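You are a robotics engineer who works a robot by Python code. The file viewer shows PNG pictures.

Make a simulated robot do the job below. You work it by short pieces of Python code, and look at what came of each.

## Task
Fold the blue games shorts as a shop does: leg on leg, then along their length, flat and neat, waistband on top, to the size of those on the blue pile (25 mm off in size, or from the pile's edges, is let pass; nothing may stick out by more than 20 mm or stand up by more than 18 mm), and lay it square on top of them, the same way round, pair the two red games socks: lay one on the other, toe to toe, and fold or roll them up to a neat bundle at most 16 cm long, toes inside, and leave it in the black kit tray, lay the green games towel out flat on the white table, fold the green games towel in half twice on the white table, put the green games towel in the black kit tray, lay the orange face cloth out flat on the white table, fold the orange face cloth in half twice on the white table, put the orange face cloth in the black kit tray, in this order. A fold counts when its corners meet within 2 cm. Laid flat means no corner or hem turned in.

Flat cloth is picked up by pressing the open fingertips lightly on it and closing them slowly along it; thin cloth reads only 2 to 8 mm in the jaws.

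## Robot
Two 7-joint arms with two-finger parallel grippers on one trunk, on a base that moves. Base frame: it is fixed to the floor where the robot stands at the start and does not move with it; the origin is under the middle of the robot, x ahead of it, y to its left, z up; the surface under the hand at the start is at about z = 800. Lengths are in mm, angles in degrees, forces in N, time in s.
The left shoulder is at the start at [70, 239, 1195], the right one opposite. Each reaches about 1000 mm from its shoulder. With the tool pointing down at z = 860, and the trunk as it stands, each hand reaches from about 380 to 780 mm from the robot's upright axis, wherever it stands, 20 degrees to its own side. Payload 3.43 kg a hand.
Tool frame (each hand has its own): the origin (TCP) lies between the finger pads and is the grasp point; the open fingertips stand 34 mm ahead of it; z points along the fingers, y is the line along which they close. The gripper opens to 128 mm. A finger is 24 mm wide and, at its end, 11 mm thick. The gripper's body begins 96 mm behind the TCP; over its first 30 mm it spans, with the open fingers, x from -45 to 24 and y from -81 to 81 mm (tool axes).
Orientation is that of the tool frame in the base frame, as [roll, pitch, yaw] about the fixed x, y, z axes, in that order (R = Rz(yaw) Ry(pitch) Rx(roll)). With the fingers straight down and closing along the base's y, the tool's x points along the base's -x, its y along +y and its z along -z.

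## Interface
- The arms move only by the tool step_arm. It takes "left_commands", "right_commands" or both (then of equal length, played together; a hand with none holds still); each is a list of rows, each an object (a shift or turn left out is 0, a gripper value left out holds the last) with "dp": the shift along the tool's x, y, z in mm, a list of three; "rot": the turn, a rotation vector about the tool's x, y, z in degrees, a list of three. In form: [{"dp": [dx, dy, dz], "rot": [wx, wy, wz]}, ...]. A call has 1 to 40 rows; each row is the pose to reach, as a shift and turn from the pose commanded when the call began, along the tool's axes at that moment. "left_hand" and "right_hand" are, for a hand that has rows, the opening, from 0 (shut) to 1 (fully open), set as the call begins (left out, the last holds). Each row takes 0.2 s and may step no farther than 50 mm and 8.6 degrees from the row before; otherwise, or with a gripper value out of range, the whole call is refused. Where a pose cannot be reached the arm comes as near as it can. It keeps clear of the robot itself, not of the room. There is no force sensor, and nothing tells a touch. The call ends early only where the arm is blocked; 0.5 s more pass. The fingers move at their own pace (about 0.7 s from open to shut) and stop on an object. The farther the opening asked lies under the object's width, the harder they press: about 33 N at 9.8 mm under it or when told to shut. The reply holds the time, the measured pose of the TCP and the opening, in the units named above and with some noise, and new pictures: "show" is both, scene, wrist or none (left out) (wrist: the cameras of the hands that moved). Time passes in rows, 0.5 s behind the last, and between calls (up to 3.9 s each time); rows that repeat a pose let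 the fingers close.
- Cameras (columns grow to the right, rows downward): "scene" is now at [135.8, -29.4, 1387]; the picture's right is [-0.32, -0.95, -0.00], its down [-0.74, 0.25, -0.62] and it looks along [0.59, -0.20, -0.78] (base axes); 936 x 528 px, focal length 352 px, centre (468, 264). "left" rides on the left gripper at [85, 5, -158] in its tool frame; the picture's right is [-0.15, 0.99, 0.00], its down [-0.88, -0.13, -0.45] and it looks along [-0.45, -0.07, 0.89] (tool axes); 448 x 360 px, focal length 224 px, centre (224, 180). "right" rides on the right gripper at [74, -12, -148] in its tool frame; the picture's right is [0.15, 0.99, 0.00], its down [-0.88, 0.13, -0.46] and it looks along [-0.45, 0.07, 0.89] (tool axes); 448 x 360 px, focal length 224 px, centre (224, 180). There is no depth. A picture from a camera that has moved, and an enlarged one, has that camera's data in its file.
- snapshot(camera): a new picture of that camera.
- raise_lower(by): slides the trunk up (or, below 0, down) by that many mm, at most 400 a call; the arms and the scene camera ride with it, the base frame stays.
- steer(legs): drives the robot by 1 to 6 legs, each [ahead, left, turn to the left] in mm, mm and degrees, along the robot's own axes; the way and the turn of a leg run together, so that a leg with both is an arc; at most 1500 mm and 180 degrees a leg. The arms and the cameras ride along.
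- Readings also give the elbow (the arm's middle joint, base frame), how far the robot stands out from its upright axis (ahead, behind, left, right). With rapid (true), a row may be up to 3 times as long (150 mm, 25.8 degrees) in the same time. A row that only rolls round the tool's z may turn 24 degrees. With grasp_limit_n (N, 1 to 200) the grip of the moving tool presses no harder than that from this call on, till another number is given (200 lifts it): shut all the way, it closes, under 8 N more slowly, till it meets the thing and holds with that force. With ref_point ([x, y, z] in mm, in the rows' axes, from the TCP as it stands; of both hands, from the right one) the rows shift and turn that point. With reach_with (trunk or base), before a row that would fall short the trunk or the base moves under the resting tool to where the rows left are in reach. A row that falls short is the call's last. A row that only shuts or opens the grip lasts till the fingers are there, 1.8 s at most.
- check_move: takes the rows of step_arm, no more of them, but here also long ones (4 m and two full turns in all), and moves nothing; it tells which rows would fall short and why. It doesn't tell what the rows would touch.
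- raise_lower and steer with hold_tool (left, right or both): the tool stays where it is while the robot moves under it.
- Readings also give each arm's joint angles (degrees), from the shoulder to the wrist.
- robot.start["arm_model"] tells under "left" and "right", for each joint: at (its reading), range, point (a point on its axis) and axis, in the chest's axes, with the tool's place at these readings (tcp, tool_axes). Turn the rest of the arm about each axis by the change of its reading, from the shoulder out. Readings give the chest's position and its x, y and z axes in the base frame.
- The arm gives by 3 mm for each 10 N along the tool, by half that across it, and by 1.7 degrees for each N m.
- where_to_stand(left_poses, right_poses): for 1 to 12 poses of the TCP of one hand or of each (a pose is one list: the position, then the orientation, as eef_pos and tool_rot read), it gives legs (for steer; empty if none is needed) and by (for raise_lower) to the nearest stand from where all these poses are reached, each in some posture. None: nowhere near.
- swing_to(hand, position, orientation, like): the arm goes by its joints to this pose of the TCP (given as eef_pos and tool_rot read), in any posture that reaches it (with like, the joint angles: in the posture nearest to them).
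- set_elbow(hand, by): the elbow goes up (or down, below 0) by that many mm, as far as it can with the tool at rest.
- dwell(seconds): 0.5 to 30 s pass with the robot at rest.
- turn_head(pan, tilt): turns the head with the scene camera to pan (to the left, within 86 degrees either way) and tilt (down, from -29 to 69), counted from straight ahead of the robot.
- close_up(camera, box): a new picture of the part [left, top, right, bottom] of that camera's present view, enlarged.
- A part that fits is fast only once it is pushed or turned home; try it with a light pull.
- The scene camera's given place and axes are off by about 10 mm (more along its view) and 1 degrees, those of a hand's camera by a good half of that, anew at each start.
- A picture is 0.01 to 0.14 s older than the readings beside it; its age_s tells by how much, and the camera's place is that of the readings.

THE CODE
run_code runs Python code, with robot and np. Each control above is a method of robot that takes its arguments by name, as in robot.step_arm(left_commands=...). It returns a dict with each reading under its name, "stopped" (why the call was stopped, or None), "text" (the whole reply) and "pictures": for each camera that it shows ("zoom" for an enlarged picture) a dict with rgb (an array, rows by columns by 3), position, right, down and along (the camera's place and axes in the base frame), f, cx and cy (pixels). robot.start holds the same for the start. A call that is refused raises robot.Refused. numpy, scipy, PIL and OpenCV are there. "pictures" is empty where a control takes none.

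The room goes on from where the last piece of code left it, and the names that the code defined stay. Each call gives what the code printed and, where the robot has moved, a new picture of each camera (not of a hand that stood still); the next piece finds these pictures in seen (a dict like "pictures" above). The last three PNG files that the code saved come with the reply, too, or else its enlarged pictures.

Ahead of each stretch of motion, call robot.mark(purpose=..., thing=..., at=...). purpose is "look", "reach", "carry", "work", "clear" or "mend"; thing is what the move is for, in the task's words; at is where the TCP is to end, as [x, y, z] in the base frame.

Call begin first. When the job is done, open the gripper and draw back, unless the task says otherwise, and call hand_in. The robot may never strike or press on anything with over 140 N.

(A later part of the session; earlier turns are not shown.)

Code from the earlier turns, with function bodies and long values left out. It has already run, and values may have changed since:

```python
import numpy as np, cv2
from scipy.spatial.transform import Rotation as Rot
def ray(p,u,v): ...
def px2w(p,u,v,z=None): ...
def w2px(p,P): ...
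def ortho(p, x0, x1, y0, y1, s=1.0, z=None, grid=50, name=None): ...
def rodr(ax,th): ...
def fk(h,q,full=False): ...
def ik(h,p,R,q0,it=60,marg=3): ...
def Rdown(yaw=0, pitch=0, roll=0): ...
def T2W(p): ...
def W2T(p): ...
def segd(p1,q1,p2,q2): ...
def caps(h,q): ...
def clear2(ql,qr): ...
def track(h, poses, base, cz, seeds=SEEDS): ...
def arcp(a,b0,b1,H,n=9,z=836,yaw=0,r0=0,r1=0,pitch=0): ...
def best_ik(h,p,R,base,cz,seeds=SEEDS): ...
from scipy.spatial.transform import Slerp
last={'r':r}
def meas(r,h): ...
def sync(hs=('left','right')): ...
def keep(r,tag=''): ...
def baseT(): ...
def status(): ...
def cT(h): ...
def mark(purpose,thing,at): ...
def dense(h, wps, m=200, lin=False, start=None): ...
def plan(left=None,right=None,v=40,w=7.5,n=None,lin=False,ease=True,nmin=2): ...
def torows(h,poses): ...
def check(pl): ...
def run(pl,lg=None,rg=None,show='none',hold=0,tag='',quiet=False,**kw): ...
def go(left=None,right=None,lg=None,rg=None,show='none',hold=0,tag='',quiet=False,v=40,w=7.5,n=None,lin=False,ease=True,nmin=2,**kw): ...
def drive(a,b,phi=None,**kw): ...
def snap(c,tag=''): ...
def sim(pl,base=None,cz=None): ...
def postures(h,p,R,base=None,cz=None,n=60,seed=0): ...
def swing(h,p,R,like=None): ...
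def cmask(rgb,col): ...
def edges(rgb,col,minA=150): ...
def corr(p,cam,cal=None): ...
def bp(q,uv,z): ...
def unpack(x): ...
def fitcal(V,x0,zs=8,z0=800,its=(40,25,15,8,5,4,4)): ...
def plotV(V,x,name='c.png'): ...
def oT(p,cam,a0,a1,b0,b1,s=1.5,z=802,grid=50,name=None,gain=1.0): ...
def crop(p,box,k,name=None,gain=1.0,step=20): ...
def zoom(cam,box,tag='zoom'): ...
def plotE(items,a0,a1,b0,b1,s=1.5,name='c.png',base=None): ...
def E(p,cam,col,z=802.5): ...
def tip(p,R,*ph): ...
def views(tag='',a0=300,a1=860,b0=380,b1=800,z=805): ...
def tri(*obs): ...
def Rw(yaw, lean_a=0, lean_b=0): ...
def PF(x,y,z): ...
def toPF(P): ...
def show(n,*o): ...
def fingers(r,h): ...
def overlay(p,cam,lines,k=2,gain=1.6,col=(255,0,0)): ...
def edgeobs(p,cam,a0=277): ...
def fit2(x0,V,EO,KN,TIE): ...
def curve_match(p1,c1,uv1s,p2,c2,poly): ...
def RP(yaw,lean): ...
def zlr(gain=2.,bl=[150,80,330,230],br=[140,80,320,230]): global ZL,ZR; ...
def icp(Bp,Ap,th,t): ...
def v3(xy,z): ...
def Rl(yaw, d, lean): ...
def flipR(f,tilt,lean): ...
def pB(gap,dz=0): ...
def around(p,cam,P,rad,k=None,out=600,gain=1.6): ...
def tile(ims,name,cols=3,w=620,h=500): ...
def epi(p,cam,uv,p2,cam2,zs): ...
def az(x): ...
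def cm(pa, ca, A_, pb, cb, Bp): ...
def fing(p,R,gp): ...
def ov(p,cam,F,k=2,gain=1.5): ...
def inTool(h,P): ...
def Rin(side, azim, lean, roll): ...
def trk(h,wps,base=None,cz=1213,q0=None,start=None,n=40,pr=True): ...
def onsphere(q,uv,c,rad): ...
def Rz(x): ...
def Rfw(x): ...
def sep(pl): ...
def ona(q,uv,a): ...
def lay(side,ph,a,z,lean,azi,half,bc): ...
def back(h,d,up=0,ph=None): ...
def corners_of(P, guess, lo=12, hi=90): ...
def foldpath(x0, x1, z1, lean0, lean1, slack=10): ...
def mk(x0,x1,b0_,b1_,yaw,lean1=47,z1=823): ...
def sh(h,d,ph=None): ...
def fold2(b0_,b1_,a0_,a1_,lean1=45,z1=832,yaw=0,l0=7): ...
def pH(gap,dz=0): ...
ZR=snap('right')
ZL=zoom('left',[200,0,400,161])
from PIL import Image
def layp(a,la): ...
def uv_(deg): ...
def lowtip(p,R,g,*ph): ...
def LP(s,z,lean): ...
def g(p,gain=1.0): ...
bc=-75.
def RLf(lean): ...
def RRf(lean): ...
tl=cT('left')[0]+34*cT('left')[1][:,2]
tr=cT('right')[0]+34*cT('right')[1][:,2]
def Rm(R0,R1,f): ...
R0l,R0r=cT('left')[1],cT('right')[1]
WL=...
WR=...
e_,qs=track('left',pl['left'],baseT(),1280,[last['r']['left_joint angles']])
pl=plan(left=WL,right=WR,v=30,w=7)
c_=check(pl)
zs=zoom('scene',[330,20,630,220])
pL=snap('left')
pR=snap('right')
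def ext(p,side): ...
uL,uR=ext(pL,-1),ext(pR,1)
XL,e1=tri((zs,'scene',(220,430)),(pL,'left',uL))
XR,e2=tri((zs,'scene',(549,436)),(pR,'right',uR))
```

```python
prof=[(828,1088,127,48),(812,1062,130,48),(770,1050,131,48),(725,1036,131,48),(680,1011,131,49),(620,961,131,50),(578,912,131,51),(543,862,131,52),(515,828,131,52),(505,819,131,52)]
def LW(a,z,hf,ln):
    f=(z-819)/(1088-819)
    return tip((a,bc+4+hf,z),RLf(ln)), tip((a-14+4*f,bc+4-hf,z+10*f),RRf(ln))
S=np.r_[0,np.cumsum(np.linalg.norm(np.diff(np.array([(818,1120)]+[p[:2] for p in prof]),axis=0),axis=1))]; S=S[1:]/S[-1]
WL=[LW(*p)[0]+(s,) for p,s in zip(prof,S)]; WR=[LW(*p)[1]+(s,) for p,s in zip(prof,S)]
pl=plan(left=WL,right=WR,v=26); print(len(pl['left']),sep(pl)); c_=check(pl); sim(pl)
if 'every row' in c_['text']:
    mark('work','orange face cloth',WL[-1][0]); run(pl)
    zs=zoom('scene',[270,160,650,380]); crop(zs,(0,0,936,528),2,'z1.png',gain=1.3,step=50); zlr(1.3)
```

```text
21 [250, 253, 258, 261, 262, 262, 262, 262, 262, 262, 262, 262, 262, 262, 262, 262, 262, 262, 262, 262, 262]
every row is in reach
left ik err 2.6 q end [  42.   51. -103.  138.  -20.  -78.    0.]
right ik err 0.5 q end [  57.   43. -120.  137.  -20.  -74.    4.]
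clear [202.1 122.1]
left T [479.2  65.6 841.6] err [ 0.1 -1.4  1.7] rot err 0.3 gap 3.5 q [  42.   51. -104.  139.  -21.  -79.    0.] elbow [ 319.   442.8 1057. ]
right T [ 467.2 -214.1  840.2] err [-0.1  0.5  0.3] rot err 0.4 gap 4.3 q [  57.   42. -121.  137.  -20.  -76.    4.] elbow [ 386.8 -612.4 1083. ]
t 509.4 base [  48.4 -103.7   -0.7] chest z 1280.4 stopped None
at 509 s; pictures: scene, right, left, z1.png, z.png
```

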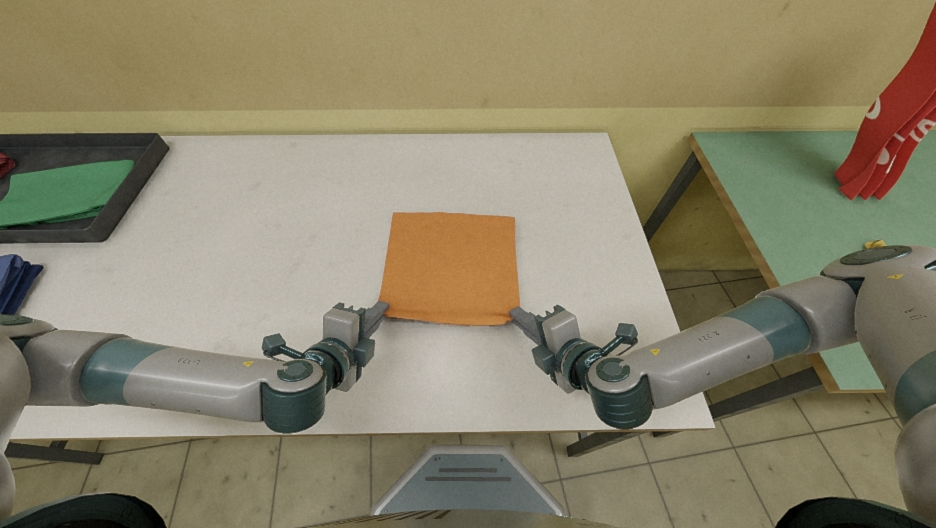

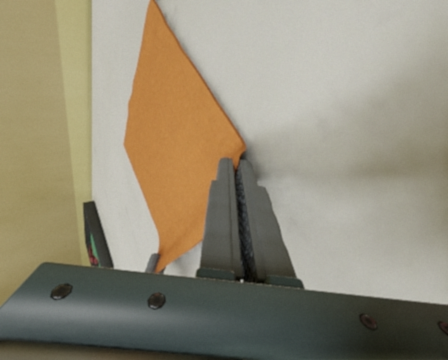

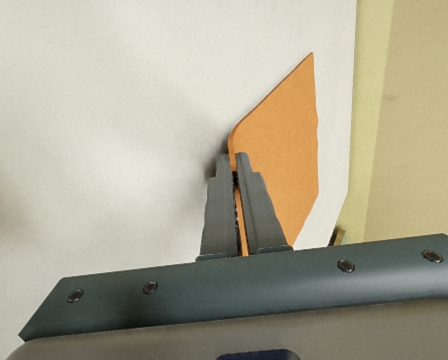

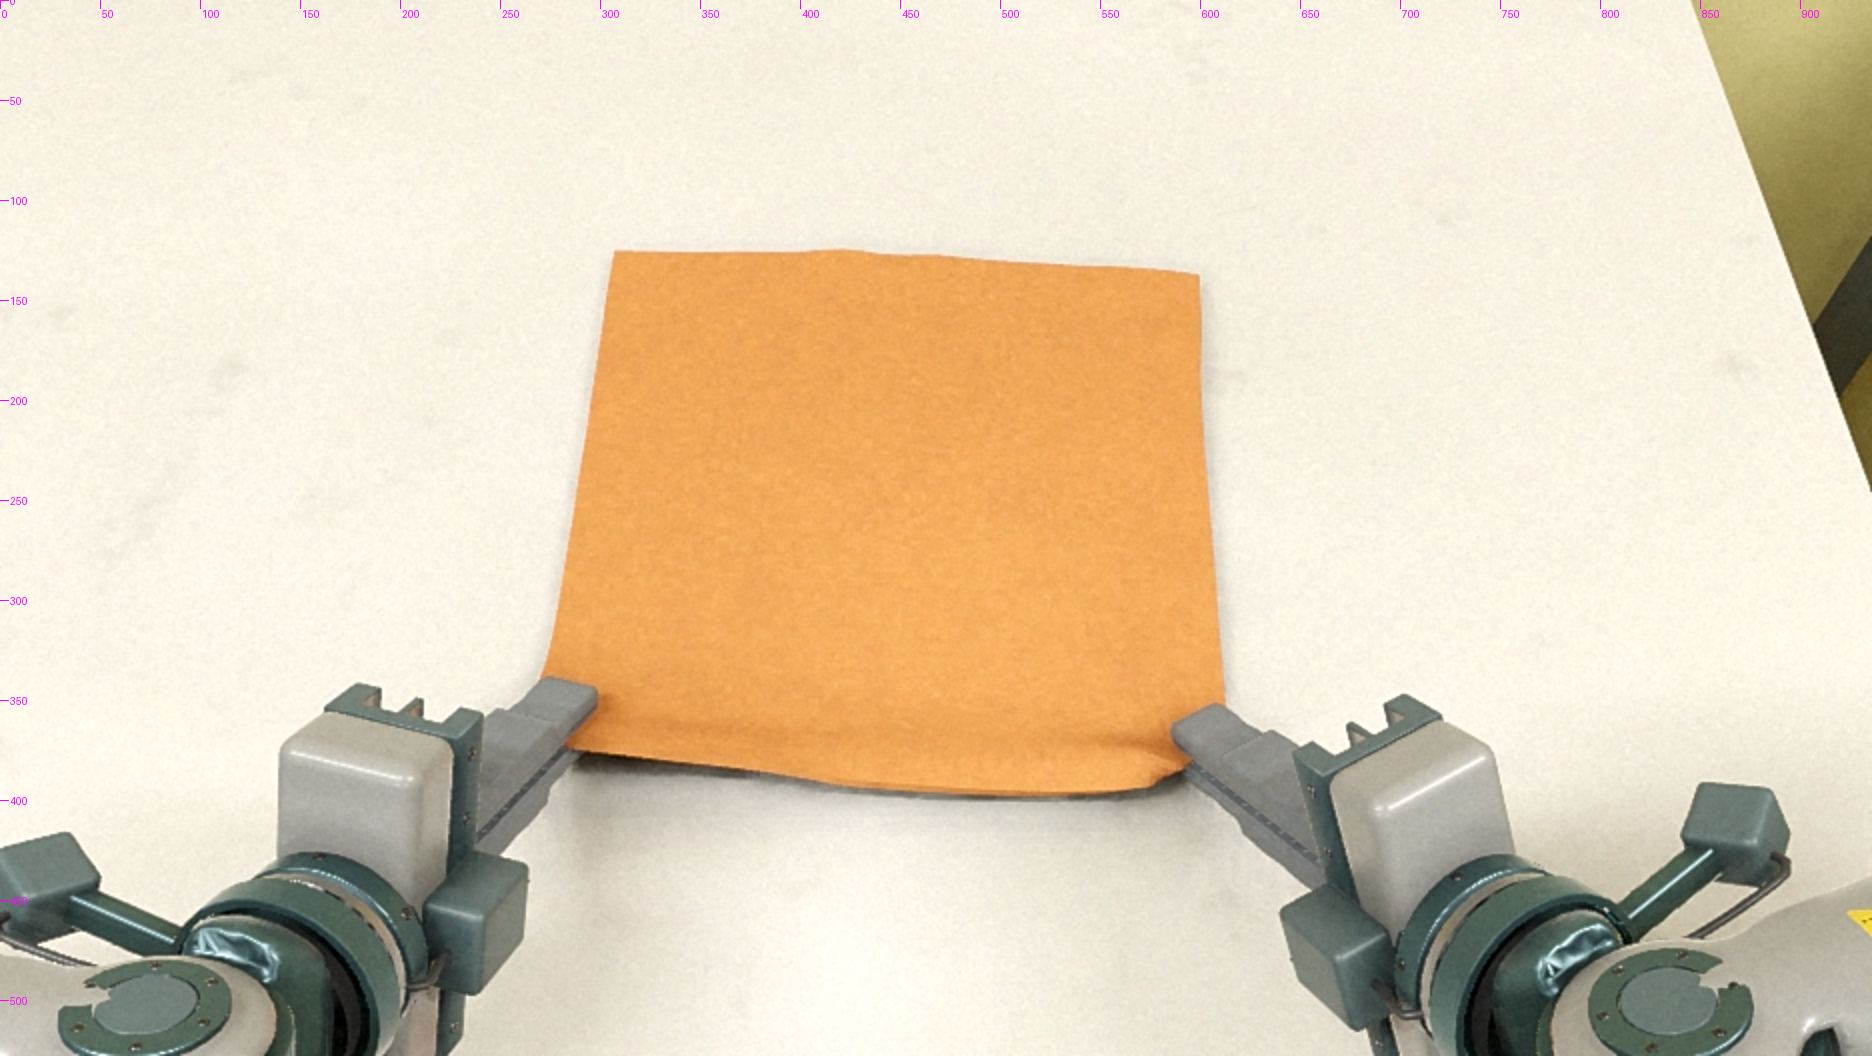

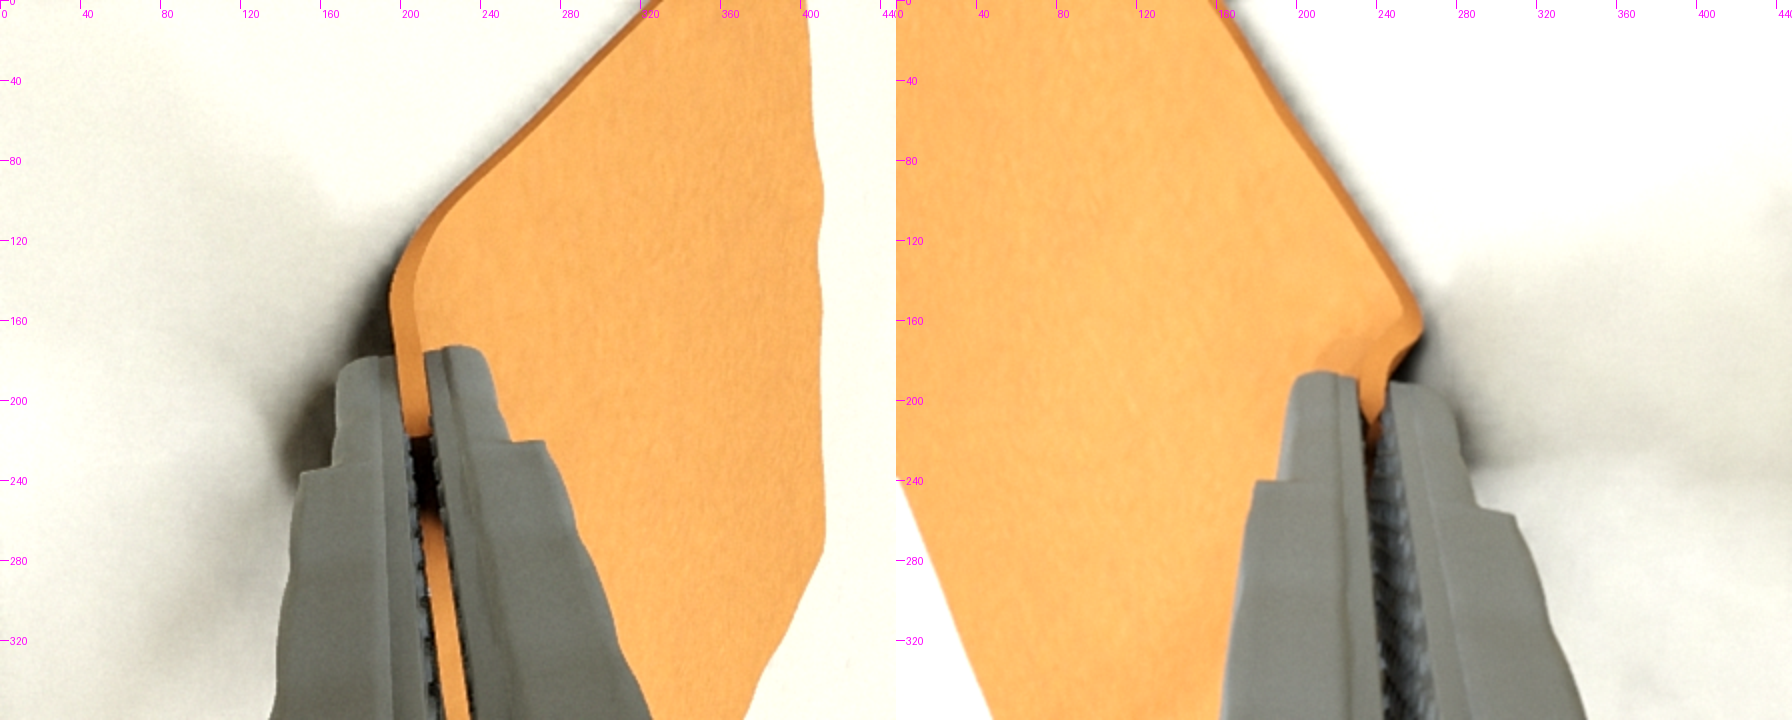

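```python
mark('clear','orange face cloth',back('left',50)[0])
go(left=[back('left',3,1,0.25),back('left',22,0,0.6),back('left',55,6,1.0)],right=[back('right',3,2,0.25),back('right',22,2,0.6),back('right',55,8,1.0)],n=8,lg=21,rg=23)
zs=zoom('scene',[330,190,590,350]); crop(zs,(0,0,936,528),2,'z1.png',gain=1.3,step=50); zlr(1.3)
```

```text
left T [454.3  72.3 862. ] err [ 17.   -5.9 -17.8] rot err 0.2 gap 21.3 q [  40.   52. -104.  144.  -24.  -83.   -1.] elbow [ 306.   452.4 1058. ]
right T [ 440.5 -228.5  868.3] err [ 11.4   6.5 -13.5] rot err 0.5 gap 23.2 q [  57.   45. -122.  144.  -22.  -80.    1.] elbow [ 372.2 -628.8 1088. ]
t 511.4 base [  48.4 -103.7   -0.7] chest z 1280.5 stopped None
at 511 s; pictures: scene, right, left, z1.png, z.png
```

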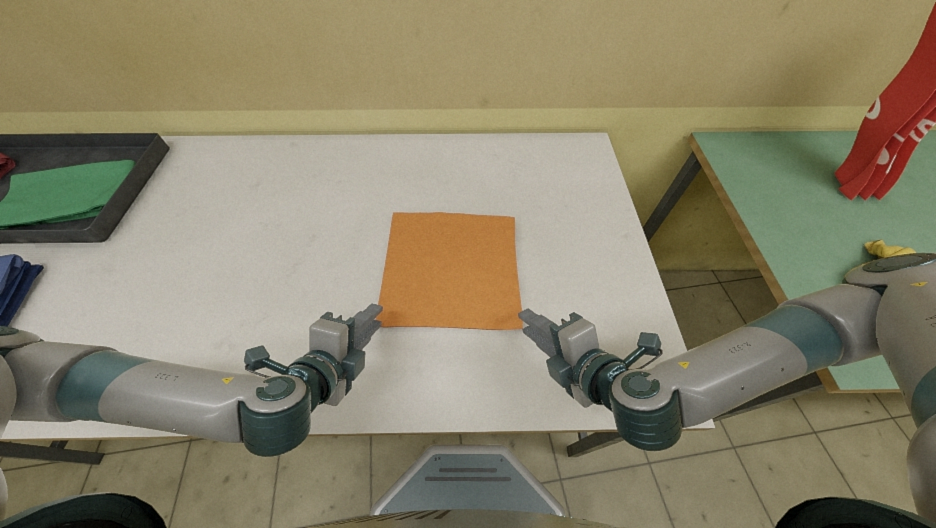

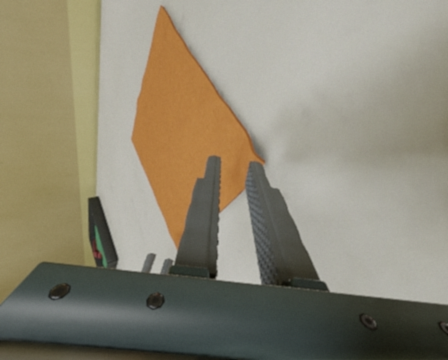

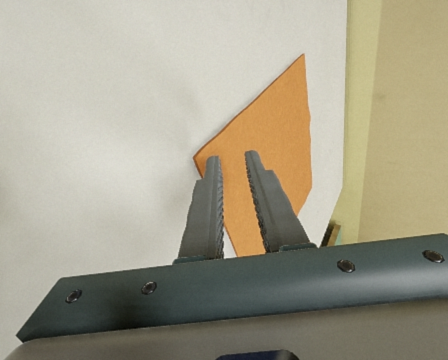

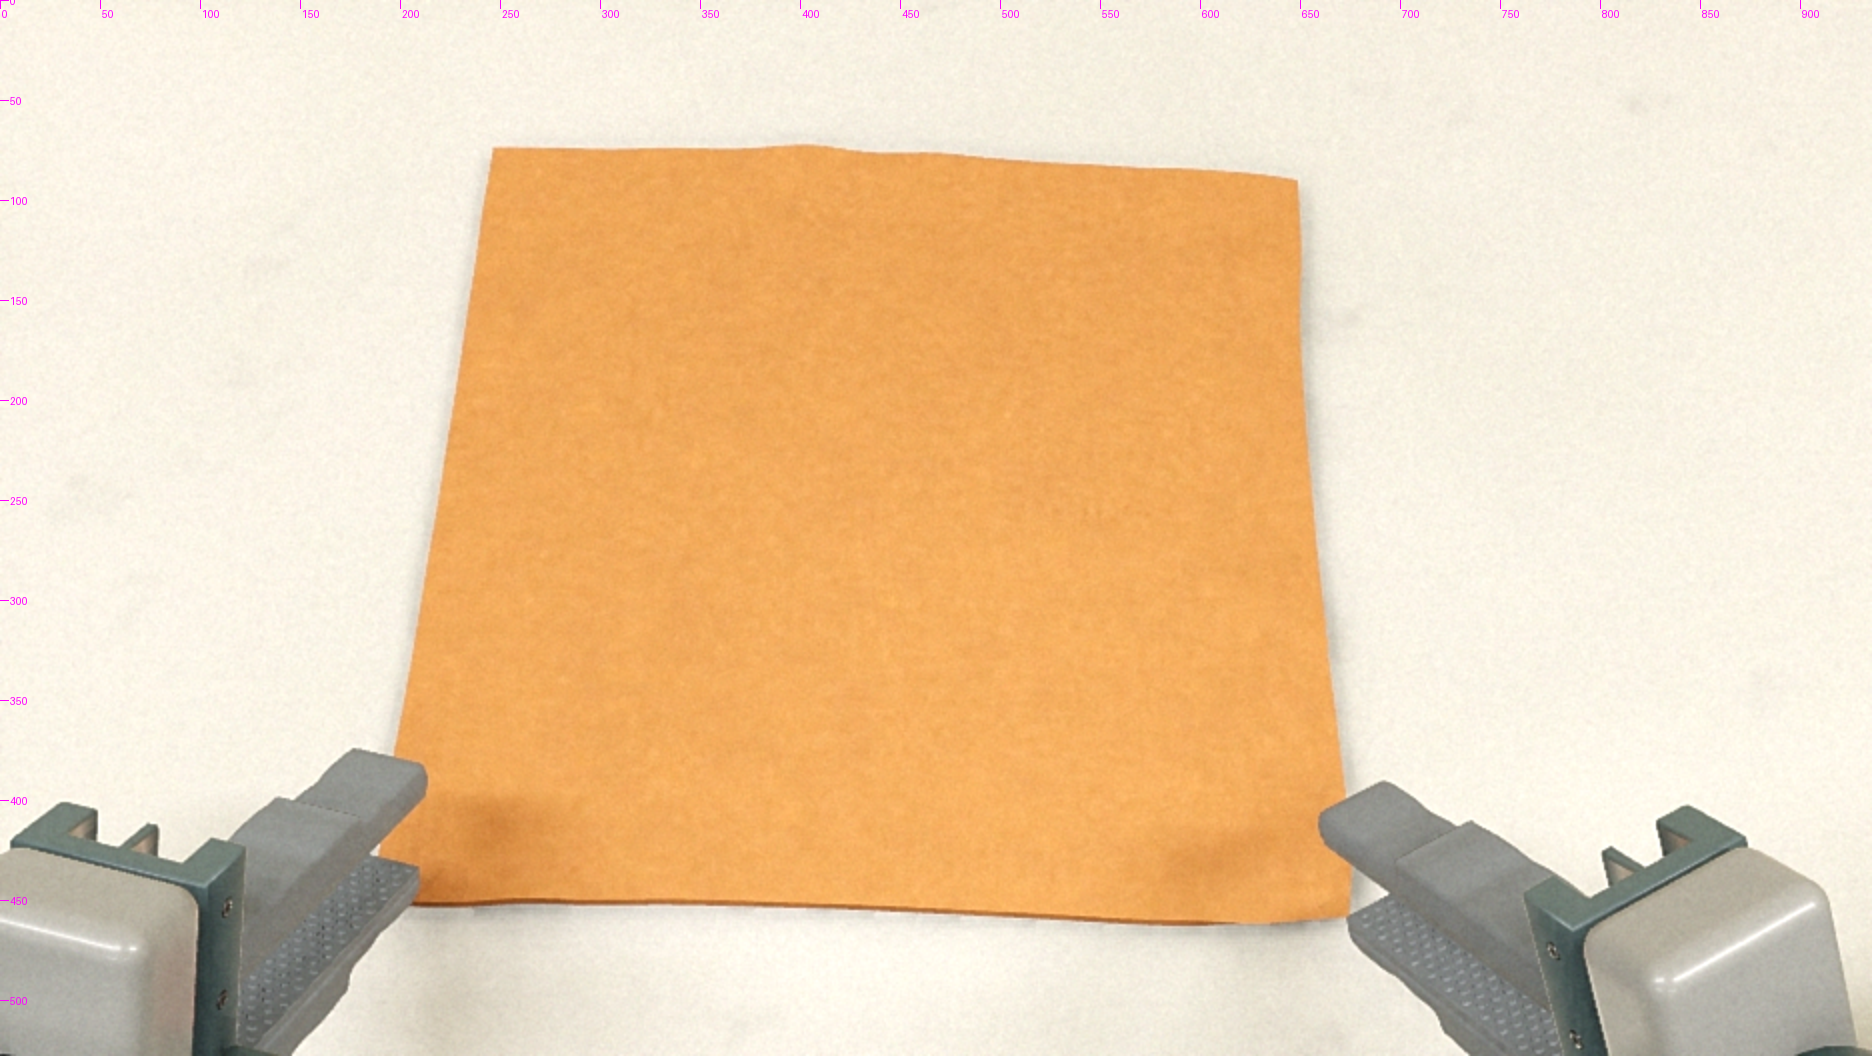

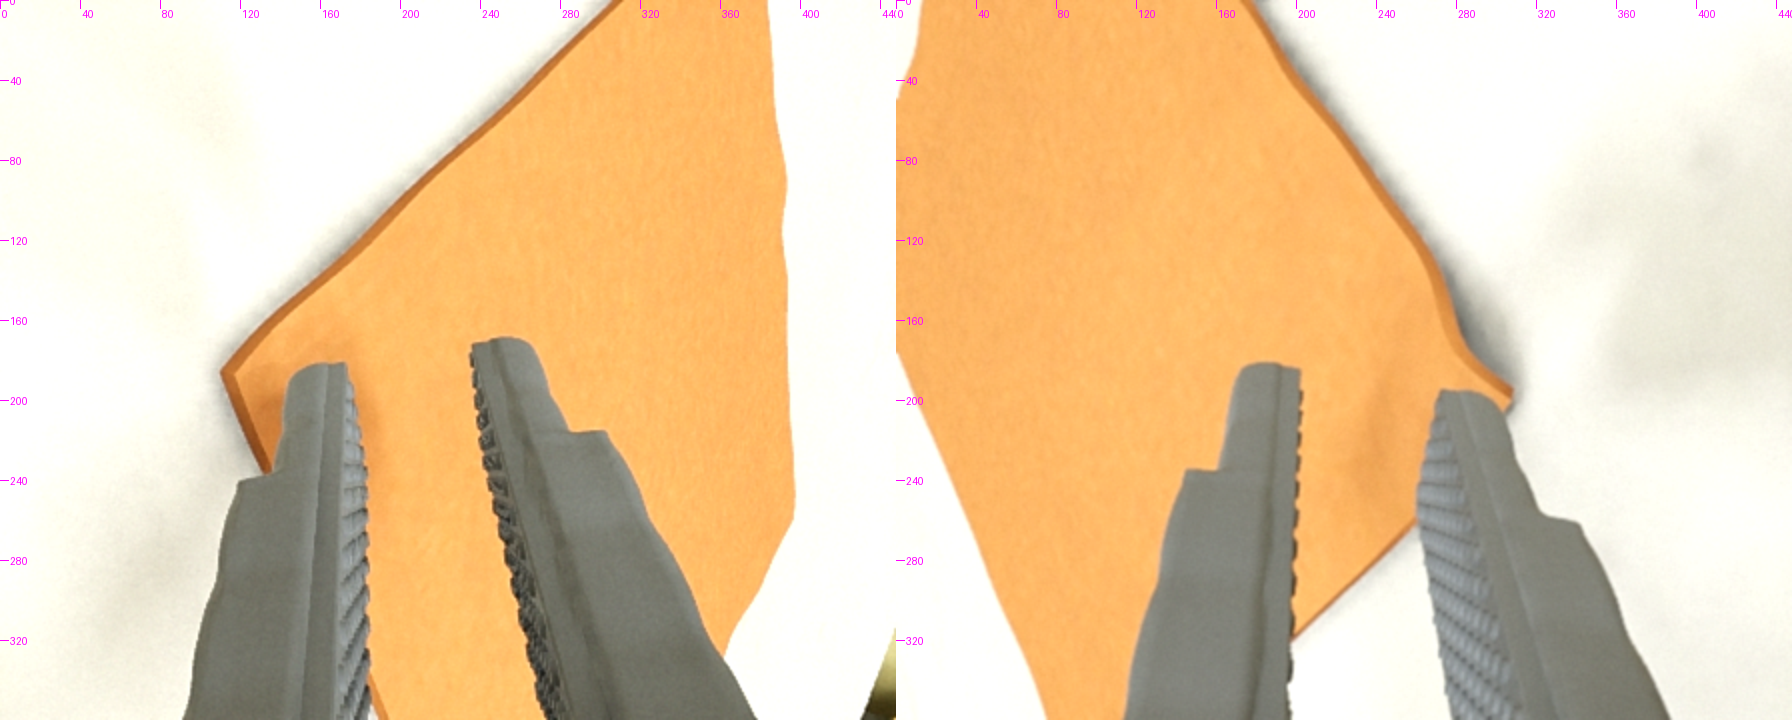

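```python
print(last['r']['text'][-400:]); sync()
q=corr(zs,'scene')
FL,FR=bp(q,np.array([[246.5,74],[649,90.5]],float),804.5); print('FL',FL,'FR',FR,np.linalg.norm(FL-FR))
NL=bp(corr(ZL,'left'),np.array([[117,187]],float),804.5)[0]; NR=bp(corr(ZR,'right'),np.array([[307,200]],float),804.5)[0]
print('NL',NL,'NR',NR,np.linalg.norm(NL-NR),np.linalg.norm(NL-FL),np.linalg.norm(NR-FR))
print(tri((zs,'scene',(674.5,458)),(ZR,'right',(307,200))))
```

```text
ow a turn about the tool's z of: [200.0, -280.0]
right joints allow a turn about the tool's z of: [290.0, -190.0]
trunk travel left (down, up): [-761.0, 179.0]
robot x, y, heading: [1.9, -114.4, -24.8]
stands out: [450.0, 300.0, 640.0, 600.0]
chest position: [4.8, -115.9, 1280.5]
chest axes: [[0.9072, -0.4207, -0.0026], [0.4207, 0.9072, -0.0001], [0.0024, -0.001, 1.0]]
head pan, tilt: [-0.1, 56.0]
FL [771.4  72.7 804.5] FR [ 753.5 -223.7  804.5] 296.98663629118306
NL [471.8  76.2 804.5] NR [ 464.3 -214.2  804.5] 290.4868616836938 299.5806299866485 289.3820114276617
(array([ 464.4, -215.3,  806.1]), np.float64(0.7587785463937801))
at 511 s; pictures: none, as the robot has not moved
```

```python
th=-3.4; n_=np.r_[az(th),0]; t_=np.r_[az(th+90),0]
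INS=42
gL=FL-INS*t_; gR=FR+INS*t_
RLp=Rl(-90+th,az(th),-3); RRp=Rl(90+th,az(th),-3)
cL=gL-12*n_; cR=gR-12*n_      # opening 42, bite 33
upL=tip(np.r_[cL[:2],875],RLp); upR=tip(np.r_[cR[:2],875],RRp)
WL=[tip((560,62,885),Rl(-101,az(-10),38)),upL]; WR=[tip((548,-208,890),Rl(110,az(20),38)),upR]
pl=plan(left=WL,right=WR,v=34); print(len(pl['left'])); c_=check(pl); sim(pl)
def fold1(sL,eL,yaw,th0,th1,lean1=45,z1=823):
    D=np.linalg.norm((eL-sL)[:2]); out=[]
    for x,z,f in foldpath(0,D,z1,-3,lean1):
        t=th0+(th1-th0)*f
        out.append(tip(np.r_[(sL+(eL-sL)*x/D)[:2],z],Rl(yaw+t,az(t),-3+(lean1+3)*f),f))
    return out
NRt=np.array([459,-218.5,804.5]); th1=-2.5; n1=np.r_[az(th1),0]; t1=np.r_[az(th1+90),0]
sL,sR=gL-31*n_,gR-31*n_; eL,eR=NL-INS*t1+31*n1,NRt+INS*t1+31*n1
print(sL,eL,sR,eR)
for cz in (1280,1340):
    for h,up,s,e,y in (('left',upL,sL,eL,-90),('right',upR,sR,eR,90)):
        q0=track(h,pl[h],baseT(),cz,[last['r'][h+'_joint angles']])[1][-1]
        F=fold1(s,e,y,th,th1); pe,Re=F[-1][:2]
        W=[tip(np.r_[s[:2],801],up[1])]+[w[:2] for w in F]+[(pe-45*Re[:,2],Re)]
        e_,qs=trk(h,W,cz=cz,q0=q0,start=up,n=24,pr=False); print(cz,h,round(e_,1),len(qs),np.round(qs[2]),np.round(qs[-4]),np.round(qs[-1]))
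```

```text
14
left hand would fall short: row 2, 3, 4 (row 2: joint 4 at its end (1 is at the shoulder); short by 23.0 mm and 3.0 degrees; another posture of the arm reaches the last pose; with reach_with the robot looks for a place from which the rows are in reach)
right hand would fall short: row 1, 2, 3 (row 1: joint 4 at its end (1 is at the shoulder); short by 8.0 mm and 1.0 degrees; another posture of the arm reaches the last pose; with reach_with the robot looks for a place from which the rows are in reach)
left ik err 19.3 q end [ 78.  21. -90.  67.  83. -84. -46.]
right ik err 17.9 q end [  83.   14. -101.   66.   92.  -78.  -35.]
clear [109.  119.1]
[738.   32.7 804.5] [501.   32.8 804.5] [ 725.  -179.9  804.5] [ 491.8 -177.9  804.5]
1280 left 26.2 25 [ 73.  20. -91.  65.  81. -80. -47.] [  58.   36. -112.  139.    2.  -98.   16.] [  55.   31. -115.  141.   -5. -111.   18.]
1280 right 0.4 25 [  78.   13. -102.   64.   89.  -74.  -35.] [  72.   15. -127.  134.   16. -105.   42.] [  78.    3. -137.  140.   23. -112.   61.]
1340 left 0.5 25 [ 68.  18. -90.  59.  77. -76. -50.] [  50.   37. -110.  130.   -5.  -92.   14.] [  47.   36. -112.  137.  -11. -101.   14.]
1340 right 0.5 25 [  74.   10. -104.   57.   88.  -69.  -39.] [  66.   16. -129.  126.   10. -100.   41.] [  63.   13. -130.  132.    7. -112.   43.]
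at 511 s; pictures: scene
```

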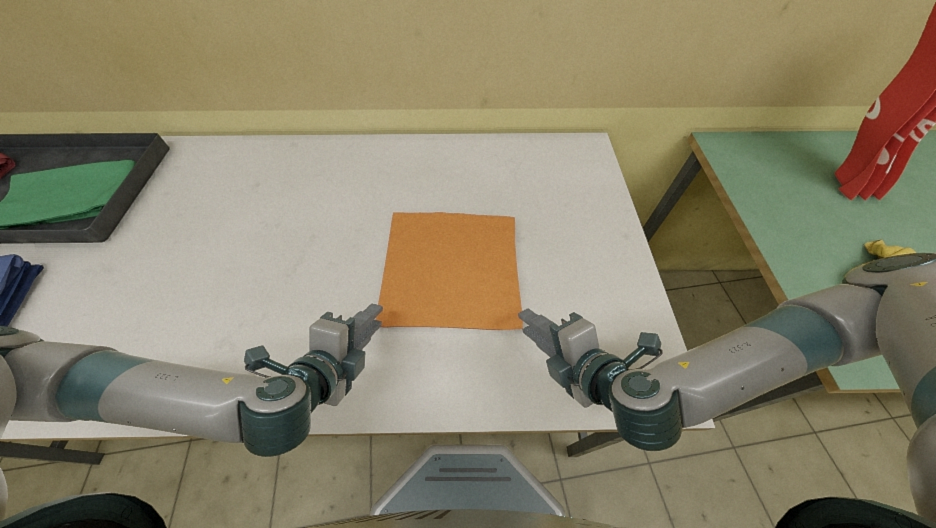

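```python
import inspect
status()
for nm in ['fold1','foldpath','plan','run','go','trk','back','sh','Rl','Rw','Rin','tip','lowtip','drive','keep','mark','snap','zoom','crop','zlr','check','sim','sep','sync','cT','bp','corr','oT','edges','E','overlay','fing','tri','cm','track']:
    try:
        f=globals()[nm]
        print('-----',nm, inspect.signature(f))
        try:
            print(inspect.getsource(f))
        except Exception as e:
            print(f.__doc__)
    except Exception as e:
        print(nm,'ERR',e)
```

```text
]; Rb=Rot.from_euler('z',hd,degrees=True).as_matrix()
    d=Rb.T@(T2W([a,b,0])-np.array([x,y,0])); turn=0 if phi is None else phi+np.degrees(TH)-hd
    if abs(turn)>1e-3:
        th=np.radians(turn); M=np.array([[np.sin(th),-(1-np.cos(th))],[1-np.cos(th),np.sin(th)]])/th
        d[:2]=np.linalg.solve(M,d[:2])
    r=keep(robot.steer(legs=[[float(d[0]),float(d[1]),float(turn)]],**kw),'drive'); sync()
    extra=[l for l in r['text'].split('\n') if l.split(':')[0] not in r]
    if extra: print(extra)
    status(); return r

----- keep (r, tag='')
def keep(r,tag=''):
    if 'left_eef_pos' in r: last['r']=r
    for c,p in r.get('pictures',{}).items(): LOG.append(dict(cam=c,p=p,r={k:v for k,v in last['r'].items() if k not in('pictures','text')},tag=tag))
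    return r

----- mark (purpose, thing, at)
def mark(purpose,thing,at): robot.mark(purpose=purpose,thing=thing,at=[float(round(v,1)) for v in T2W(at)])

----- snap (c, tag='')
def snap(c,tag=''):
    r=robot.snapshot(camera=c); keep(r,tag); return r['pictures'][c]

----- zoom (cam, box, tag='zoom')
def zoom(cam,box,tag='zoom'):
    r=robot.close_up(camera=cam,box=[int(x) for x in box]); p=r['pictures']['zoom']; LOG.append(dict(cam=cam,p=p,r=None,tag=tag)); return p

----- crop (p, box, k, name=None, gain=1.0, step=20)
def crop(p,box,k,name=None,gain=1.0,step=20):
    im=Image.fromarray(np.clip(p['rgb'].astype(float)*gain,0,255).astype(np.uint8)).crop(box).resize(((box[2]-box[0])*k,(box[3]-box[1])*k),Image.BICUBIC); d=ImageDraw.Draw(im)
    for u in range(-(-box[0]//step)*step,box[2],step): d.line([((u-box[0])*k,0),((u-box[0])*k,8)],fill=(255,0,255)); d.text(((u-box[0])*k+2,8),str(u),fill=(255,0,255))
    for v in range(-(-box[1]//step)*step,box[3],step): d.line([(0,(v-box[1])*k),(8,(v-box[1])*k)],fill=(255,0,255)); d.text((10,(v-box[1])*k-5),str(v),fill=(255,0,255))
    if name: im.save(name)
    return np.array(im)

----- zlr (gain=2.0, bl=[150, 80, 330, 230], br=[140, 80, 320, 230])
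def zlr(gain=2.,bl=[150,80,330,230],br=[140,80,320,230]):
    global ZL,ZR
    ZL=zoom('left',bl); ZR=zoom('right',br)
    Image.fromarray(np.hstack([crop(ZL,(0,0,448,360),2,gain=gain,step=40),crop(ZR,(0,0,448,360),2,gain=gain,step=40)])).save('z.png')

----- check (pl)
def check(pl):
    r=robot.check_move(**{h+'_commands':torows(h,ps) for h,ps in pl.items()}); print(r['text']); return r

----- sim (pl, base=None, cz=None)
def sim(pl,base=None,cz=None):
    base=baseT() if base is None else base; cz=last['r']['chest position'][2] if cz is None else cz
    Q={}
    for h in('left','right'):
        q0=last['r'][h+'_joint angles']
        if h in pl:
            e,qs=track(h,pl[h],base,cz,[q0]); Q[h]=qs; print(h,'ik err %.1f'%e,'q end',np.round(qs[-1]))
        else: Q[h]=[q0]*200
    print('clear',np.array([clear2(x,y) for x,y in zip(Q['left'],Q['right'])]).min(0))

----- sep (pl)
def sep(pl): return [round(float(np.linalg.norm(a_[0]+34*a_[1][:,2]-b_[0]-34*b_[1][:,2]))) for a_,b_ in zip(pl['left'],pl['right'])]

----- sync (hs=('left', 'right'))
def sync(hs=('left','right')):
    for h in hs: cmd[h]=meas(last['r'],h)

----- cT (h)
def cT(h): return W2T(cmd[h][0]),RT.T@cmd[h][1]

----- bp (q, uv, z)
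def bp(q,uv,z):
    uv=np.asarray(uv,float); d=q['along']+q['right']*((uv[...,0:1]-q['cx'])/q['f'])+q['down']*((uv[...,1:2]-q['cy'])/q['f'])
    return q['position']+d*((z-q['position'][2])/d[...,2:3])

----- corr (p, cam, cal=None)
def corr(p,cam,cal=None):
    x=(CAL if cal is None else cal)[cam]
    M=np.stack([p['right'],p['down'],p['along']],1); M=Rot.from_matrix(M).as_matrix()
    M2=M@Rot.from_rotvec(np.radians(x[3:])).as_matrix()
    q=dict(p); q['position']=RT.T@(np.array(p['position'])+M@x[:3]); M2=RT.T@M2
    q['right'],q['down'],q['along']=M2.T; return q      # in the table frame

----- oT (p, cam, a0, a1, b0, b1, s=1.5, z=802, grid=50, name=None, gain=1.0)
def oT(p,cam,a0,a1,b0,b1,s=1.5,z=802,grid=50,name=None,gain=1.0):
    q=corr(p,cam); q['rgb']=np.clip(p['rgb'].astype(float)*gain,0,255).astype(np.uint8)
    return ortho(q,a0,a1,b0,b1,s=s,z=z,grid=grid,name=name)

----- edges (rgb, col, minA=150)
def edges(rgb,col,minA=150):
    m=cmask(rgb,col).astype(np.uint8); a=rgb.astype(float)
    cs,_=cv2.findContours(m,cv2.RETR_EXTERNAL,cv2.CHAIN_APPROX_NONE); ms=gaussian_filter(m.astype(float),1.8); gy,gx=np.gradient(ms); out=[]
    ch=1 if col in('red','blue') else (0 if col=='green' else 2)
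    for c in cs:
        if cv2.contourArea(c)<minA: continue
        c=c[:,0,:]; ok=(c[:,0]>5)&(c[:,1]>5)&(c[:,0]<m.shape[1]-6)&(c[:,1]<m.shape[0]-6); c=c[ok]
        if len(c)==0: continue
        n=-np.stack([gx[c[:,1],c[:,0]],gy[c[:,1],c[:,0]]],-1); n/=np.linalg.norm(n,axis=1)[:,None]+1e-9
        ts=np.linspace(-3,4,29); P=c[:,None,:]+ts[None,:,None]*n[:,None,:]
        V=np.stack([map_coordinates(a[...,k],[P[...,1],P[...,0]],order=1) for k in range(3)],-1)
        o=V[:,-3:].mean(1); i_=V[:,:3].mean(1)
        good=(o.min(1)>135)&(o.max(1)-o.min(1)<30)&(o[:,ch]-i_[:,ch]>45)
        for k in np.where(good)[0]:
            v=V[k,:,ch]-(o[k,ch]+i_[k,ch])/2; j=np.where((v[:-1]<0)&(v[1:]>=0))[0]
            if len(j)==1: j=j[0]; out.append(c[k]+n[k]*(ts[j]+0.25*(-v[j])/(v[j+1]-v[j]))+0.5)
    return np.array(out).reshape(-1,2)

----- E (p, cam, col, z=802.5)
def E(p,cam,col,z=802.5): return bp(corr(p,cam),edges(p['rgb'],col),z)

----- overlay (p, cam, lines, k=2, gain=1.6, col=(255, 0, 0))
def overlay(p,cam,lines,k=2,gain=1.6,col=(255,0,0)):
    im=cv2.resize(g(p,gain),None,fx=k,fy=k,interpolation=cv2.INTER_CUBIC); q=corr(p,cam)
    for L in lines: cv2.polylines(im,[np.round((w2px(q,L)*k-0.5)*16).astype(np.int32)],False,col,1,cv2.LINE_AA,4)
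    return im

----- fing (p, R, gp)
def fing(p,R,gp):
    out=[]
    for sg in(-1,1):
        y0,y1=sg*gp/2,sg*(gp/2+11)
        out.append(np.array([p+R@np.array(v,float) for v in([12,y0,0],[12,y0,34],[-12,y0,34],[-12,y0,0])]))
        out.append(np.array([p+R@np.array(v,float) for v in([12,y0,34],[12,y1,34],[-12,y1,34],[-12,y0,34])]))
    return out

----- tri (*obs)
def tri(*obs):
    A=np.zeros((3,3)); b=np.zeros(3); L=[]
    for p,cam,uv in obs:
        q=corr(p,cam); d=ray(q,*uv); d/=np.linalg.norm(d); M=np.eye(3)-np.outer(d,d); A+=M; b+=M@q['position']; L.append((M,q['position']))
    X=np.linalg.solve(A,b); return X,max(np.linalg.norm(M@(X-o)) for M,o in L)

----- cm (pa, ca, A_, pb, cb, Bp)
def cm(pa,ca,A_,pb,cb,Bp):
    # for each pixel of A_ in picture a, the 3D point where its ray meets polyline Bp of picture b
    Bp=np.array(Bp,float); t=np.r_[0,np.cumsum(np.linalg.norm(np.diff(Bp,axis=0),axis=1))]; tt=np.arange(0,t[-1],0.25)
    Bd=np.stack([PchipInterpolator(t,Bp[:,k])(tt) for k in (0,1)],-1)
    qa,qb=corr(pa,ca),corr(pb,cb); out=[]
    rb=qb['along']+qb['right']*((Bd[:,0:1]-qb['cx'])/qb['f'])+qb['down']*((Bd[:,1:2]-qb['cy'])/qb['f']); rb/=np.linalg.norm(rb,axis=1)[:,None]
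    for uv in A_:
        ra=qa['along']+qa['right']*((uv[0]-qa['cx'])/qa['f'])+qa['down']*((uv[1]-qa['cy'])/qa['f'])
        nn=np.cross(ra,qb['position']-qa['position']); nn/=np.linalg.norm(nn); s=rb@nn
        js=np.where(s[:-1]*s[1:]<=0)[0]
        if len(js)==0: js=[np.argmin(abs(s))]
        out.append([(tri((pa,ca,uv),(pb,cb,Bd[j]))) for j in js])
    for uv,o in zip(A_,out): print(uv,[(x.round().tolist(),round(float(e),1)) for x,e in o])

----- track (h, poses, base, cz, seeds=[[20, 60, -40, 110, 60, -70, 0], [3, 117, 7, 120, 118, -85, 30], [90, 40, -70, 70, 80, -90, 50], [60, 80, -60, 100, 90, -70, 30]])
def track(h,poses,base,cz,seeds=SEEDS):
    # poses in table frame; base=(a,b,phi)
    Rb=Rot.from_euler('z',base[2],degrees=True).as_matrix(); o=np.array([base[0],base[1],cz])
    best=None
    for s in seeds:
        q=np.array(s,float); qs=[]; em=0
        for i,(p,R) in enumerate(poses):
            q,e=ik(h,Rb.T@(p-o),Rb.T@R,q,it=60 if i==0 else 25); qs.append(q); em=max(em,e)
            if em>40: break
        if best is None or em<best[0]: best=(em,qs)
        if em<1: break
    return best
at 511 s; pictures: none, as the robot has not moved
```

```python
status()
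```

```text
left T [454.3  72.3 862. ] err [0. 0. 0.] rot err 0.0 gap 21.3 q [  40.   52. -104.  144.  -24.  -83.   -1.] elbow [ 306.   452.4 1058. ]
right T [ 440.5 -228.5  868.3] err [0. 0. 0.] rot err 0.0 gap 23.2 q [  57.   45. -122.  144.  -22.  -80.    1.] elbow [ 372.2 -628.8 1088. ]
t 511.4 base [  48.4 -103.7   -0.7] chest z 1280.5 stopped None
at 511 s; pictures: none, as the robot has not moved
```

```python
S=snap('scene'); PL=snap('left'); PR=snap('right')
Image.fromarray(S['rgb']).save('s.png')
Image.fromarray(np.hstack([PL['rgb'],PR['rgb']])).resize((1792,720)).save('lr.png')
oT(S,'scene',380,860,-320,180,s=1.8,z=803,name='o.png')
for nm in ['th','n_','t_','INS','gL','gR','cL','cR','upL','upR','sL','eL','sR','eR','th1']:
    print(nm, globals().get(nm))
print(RLp.round(2)); print(RRp.round(2))
print(cT('left')); print(cT('right'))
```

```text
th -3.4
n_ [ 1.  -0.1  0. ]
t_ [0.1 1.  0. ]
INS 42
gL [768.9  30.8 804.5]
gR [ 756.  -181.8  804.5]
cL [756.9  31.5 804.5]
cR [ 744.  -181.1  804.5]
upL (array([758.7,  31.4, 909. ]), array([[ 0.1,  1. , -0.1],
       [ 1. , -0.1,  0. ],
       [-0. , -0.1, -1. ]]))
upR (array([ 745.8, -181.2,  909. ]), array([[-0.1, -1. , -0.1],
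       [-1. ,  0.1,  0. ],
       [ 0. ,  0.1, -1. ]]))
sL [738.   32.7 804.5]
eL [501.   32.8 804.5]
sR [ 725.  -179.9  804.5]
eR [ 491.8 -177.9  804.5]
th1 -2.5
[[ 0.1  1.  -0.1]
 [ 1.  -0.1  0. ]
 [-0.  -0.1 -1. ]]
[[-0.1 -1.  -0.1]
 [-1.   0.1  0. ]
 [ 0.   0.1 -1. ]]
(array([454.3,  72.3, 862. ]), array([[ 0.3,  0.6,  0.8],
       [ 1. , -0.2, -0.2],
       [ 0. ,  0.8, -0.6]]))
(array([ 440.5, -228.5,  868.3]), array([[ 0.5, -0.5,  0.7],
       [-0.9, -0.3,  0.4],
       [ 0. , -0.8, -0.6]]))
at 511 s; pictures: s.png, lr.png, o.png
```

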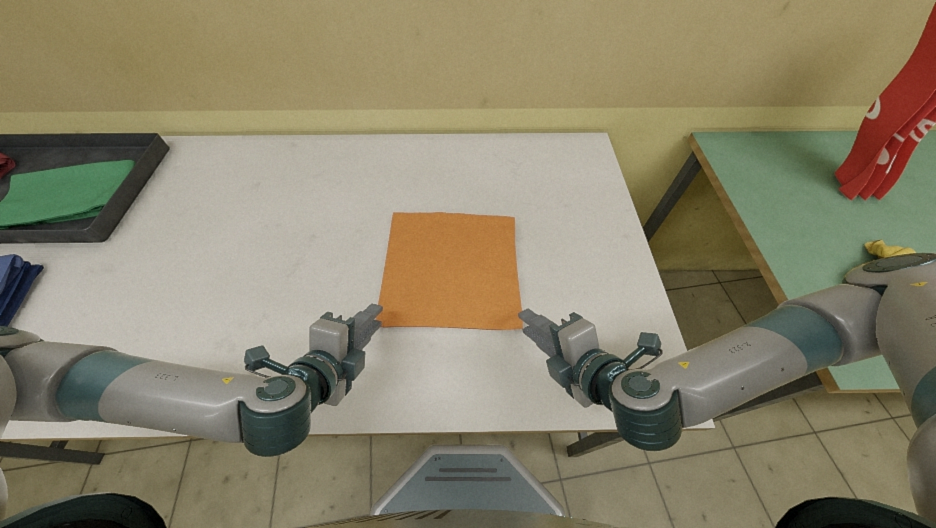

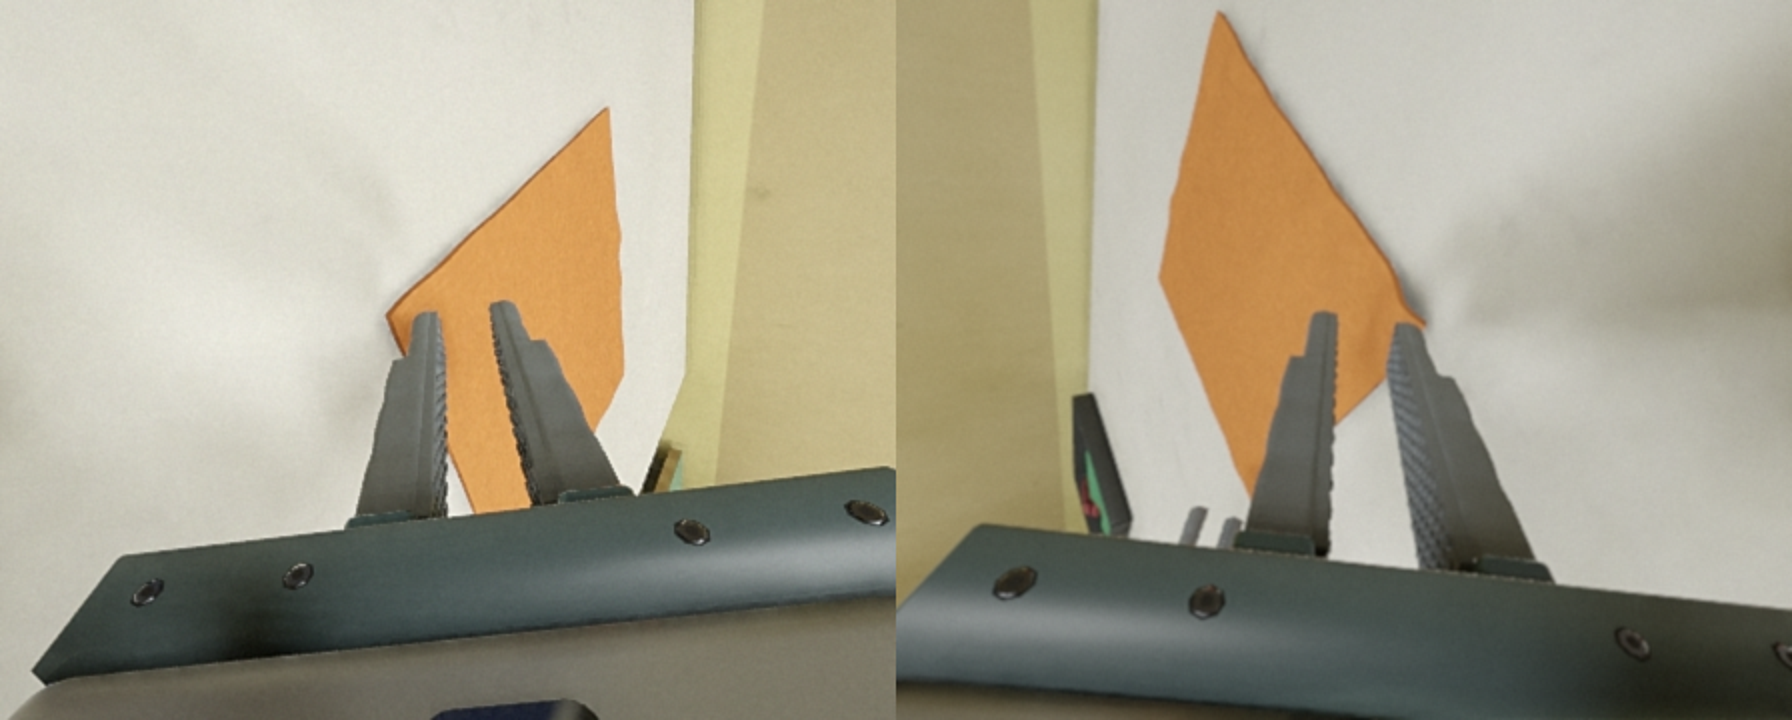

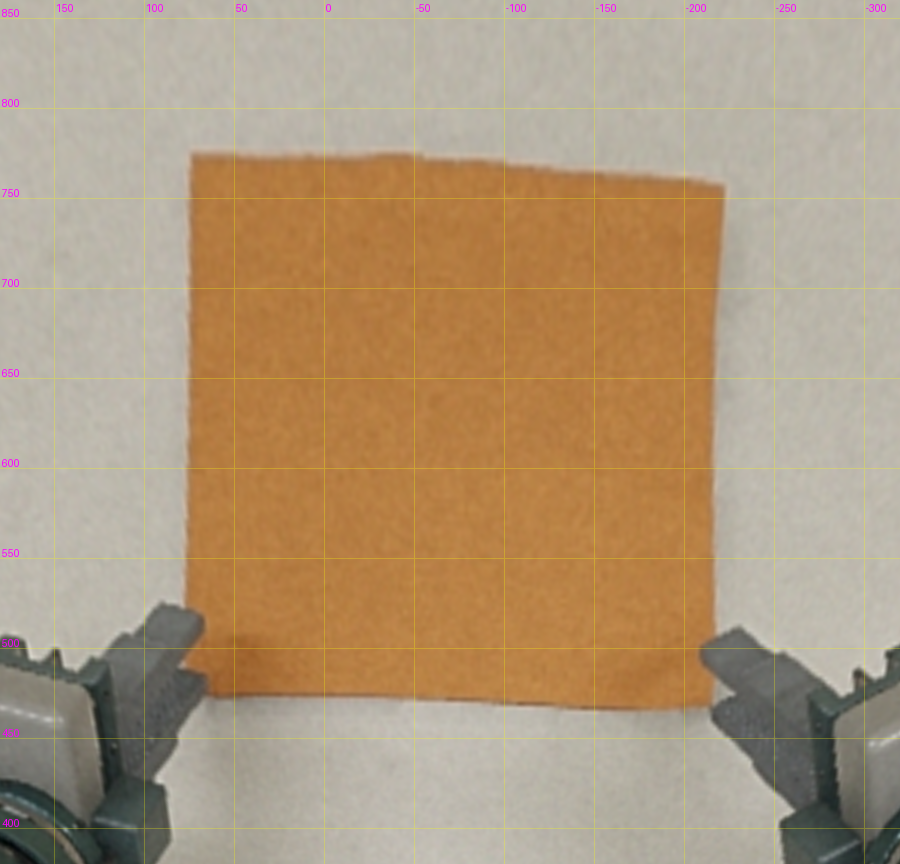

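```python
FLp=fold1(sL,eL,-90,th,th1); FRp=fold1(sR,eR,90,th,th1)
for w in FLp: print(w[0].round(), (w[0]+34*w[1][:,2]).round())
for cz,dz in((1340,60),(1330,50),(1320,40)):
  for h,up,c,Rp,F,s in(('left',upL,cL,RLp,FLp,sL),('right',upR,cR,RRp,FRp,sR)):
    p,R=cT(h); st=(p+[0,0,dz],R)
    e,qs=trk(h,[up],cz=cz,start=st,pr=False)
    dn=tip(np.r_[c[:2],801],Rp)
    e2,qs2=trk(h,[dn],cz=cz,start=up,q0=qs[-1],n=6,pr=False)
    s0=tip(np.r_[s[:2],801],Rp)
    e3,qs3=trk(h,F,cz=cz,start=s0,q0=qs2[-1],pr=False)
    pe,Re=F[-1][:2]
    e4,qs4=trk(h,[(pe-45*Re[:,2],Re)],cz=cz,start=(pe,Re),q0=qs3[-1],n=6,pr=False)
    print(cz,h,np.round([e,e2,e3,e4],1),np.round(qs2[-1]),np.round(qs3[-1]),np.round(qs4[-1]), 'q4 max',qs[:,3].max().round(),qs3[:,3].max().round())
```

```text
[730.  33. 870.] [730.  33. 836.]
[684.  33. 925.] [688.  33. 892.]
[609.  33. 963.] [619.  33. 930.]
[553.  34. 924.] [570.  33. 895.]
[506.  34. 876.] [527.  33. 850.]
[477.  34. 847.] [501.  33. 823.]
1340 left [11.6  0.3  0.5  0.4] [ 68.  15. -92.  53.  79. -74. -53.] [  49.   36. -113.  130.   -9.  -94.   16.] [  48.   36. -113.  137.  -11. -101.   15.] q4 max 141.0 132.0
1340 right [12.4  0.4  0.4  0.3] [  72.    8. -103.   51.   88.  -69.  -42.] [  63.   15. -130.  126.    6. -104.   41.] [  62.   14. -129.  133.    7. -112.   41.] q4 max 141.0 128.0
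1330 left [11.6  0.3  0.4  0.4] [ 69.  16. -92.  55.  79. -75. -52.] [  50.   36. -113.  132.   -9.  -95.   16.] [  49.   36. -113.  139.  -10. -102.   15.] q4 max 141.0 133.0
1330 right [12.4  0.3  0.4  0.4] [  73.    9. -103.   53.   88.  -70.  -41.] [  64.   15. -129.  127.    7. -104.   41.] [  66.   11. -132.  134.   10. -112.   46.] q4 max 141.0 129.0
1320 left [11.6  0.3  0.5  0.4] [ 70.  17. -92.  56.  80. -76. -52.] [  51.   36. -113.  133.   -8.  -96.   16.] [  50.   36. -113.  140.   -9. -104.   15.] q4 max 141.0 134.0
1320 right [12.4  0.3  0.5  0.5] [  74.   10. -103.   54.   88.  -70.  -41.] [  65.   15. -129.  128.    8. -105.   41.] [  69.    9. -134.  135.   14. -112.   51.] q4 max 141.0 130.0
at 511 s; pictures: none, as the robot has not moved
```

```python
mark('reach','orange face cloth, far hem',upL[0])
keep(robot.raise_lower(by=55)); sync(); status()
def appr(h,up):
    p,R=cT(h)
    return [(p+0.18*(up[0]-p)+[0,0,3],Rm(R,up[1],0.10),0.2),(p+0.6*(up[0]-p)+[0,0,6],Rm(R,up[1],0.6),0.6),up+(1.0,)]
pl=plan(appr('left',upL),appr('right',upR))
print(len(pl['left'])); c_=check(pl); sim(pl); print(sep(pl))
print([round(float(p[2]+34*R[2,2]-21*abs(R[2,1]))) for p,R in pl['left']])
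```

```text
left T [453.6  72.1 916.2] err [0. 0. 0.] rot err 0.0 gap 21.3 q [  41.   52. -105.  144.  -24.  -83.   -0.] elbow [ 308.6  451.4 1115. ]
right T [ 440.  -228.3  922.3] err [0. 0. 0.] rot err 0.0 gap 23.2 q [  57.   45. -122.  144.  -22.  -80.    2.] elbow [ 372.2 -628.8 1144. ]
t 512.6 base [  48.4 -103.7   -0.7] chest z 1336.5 stopped None
13
every row is in reach
left ik err 8.6 q end [ 74.  19. -92.  62.  82. -79. -48.]
right ik err 8.8 q end [  80.   12. -105.   61.   92.  -72.  -37.]
clear [109.  116.6]
[280, 276, 270, 264, 258, 252, 246, 240, 233, 226, 220, 215, 213]
[879, 879, 879, 879, 878, 878, 878, 879, 879, 878, 877, 875, 874]
at 513 s; pictures: scene, right, left
```

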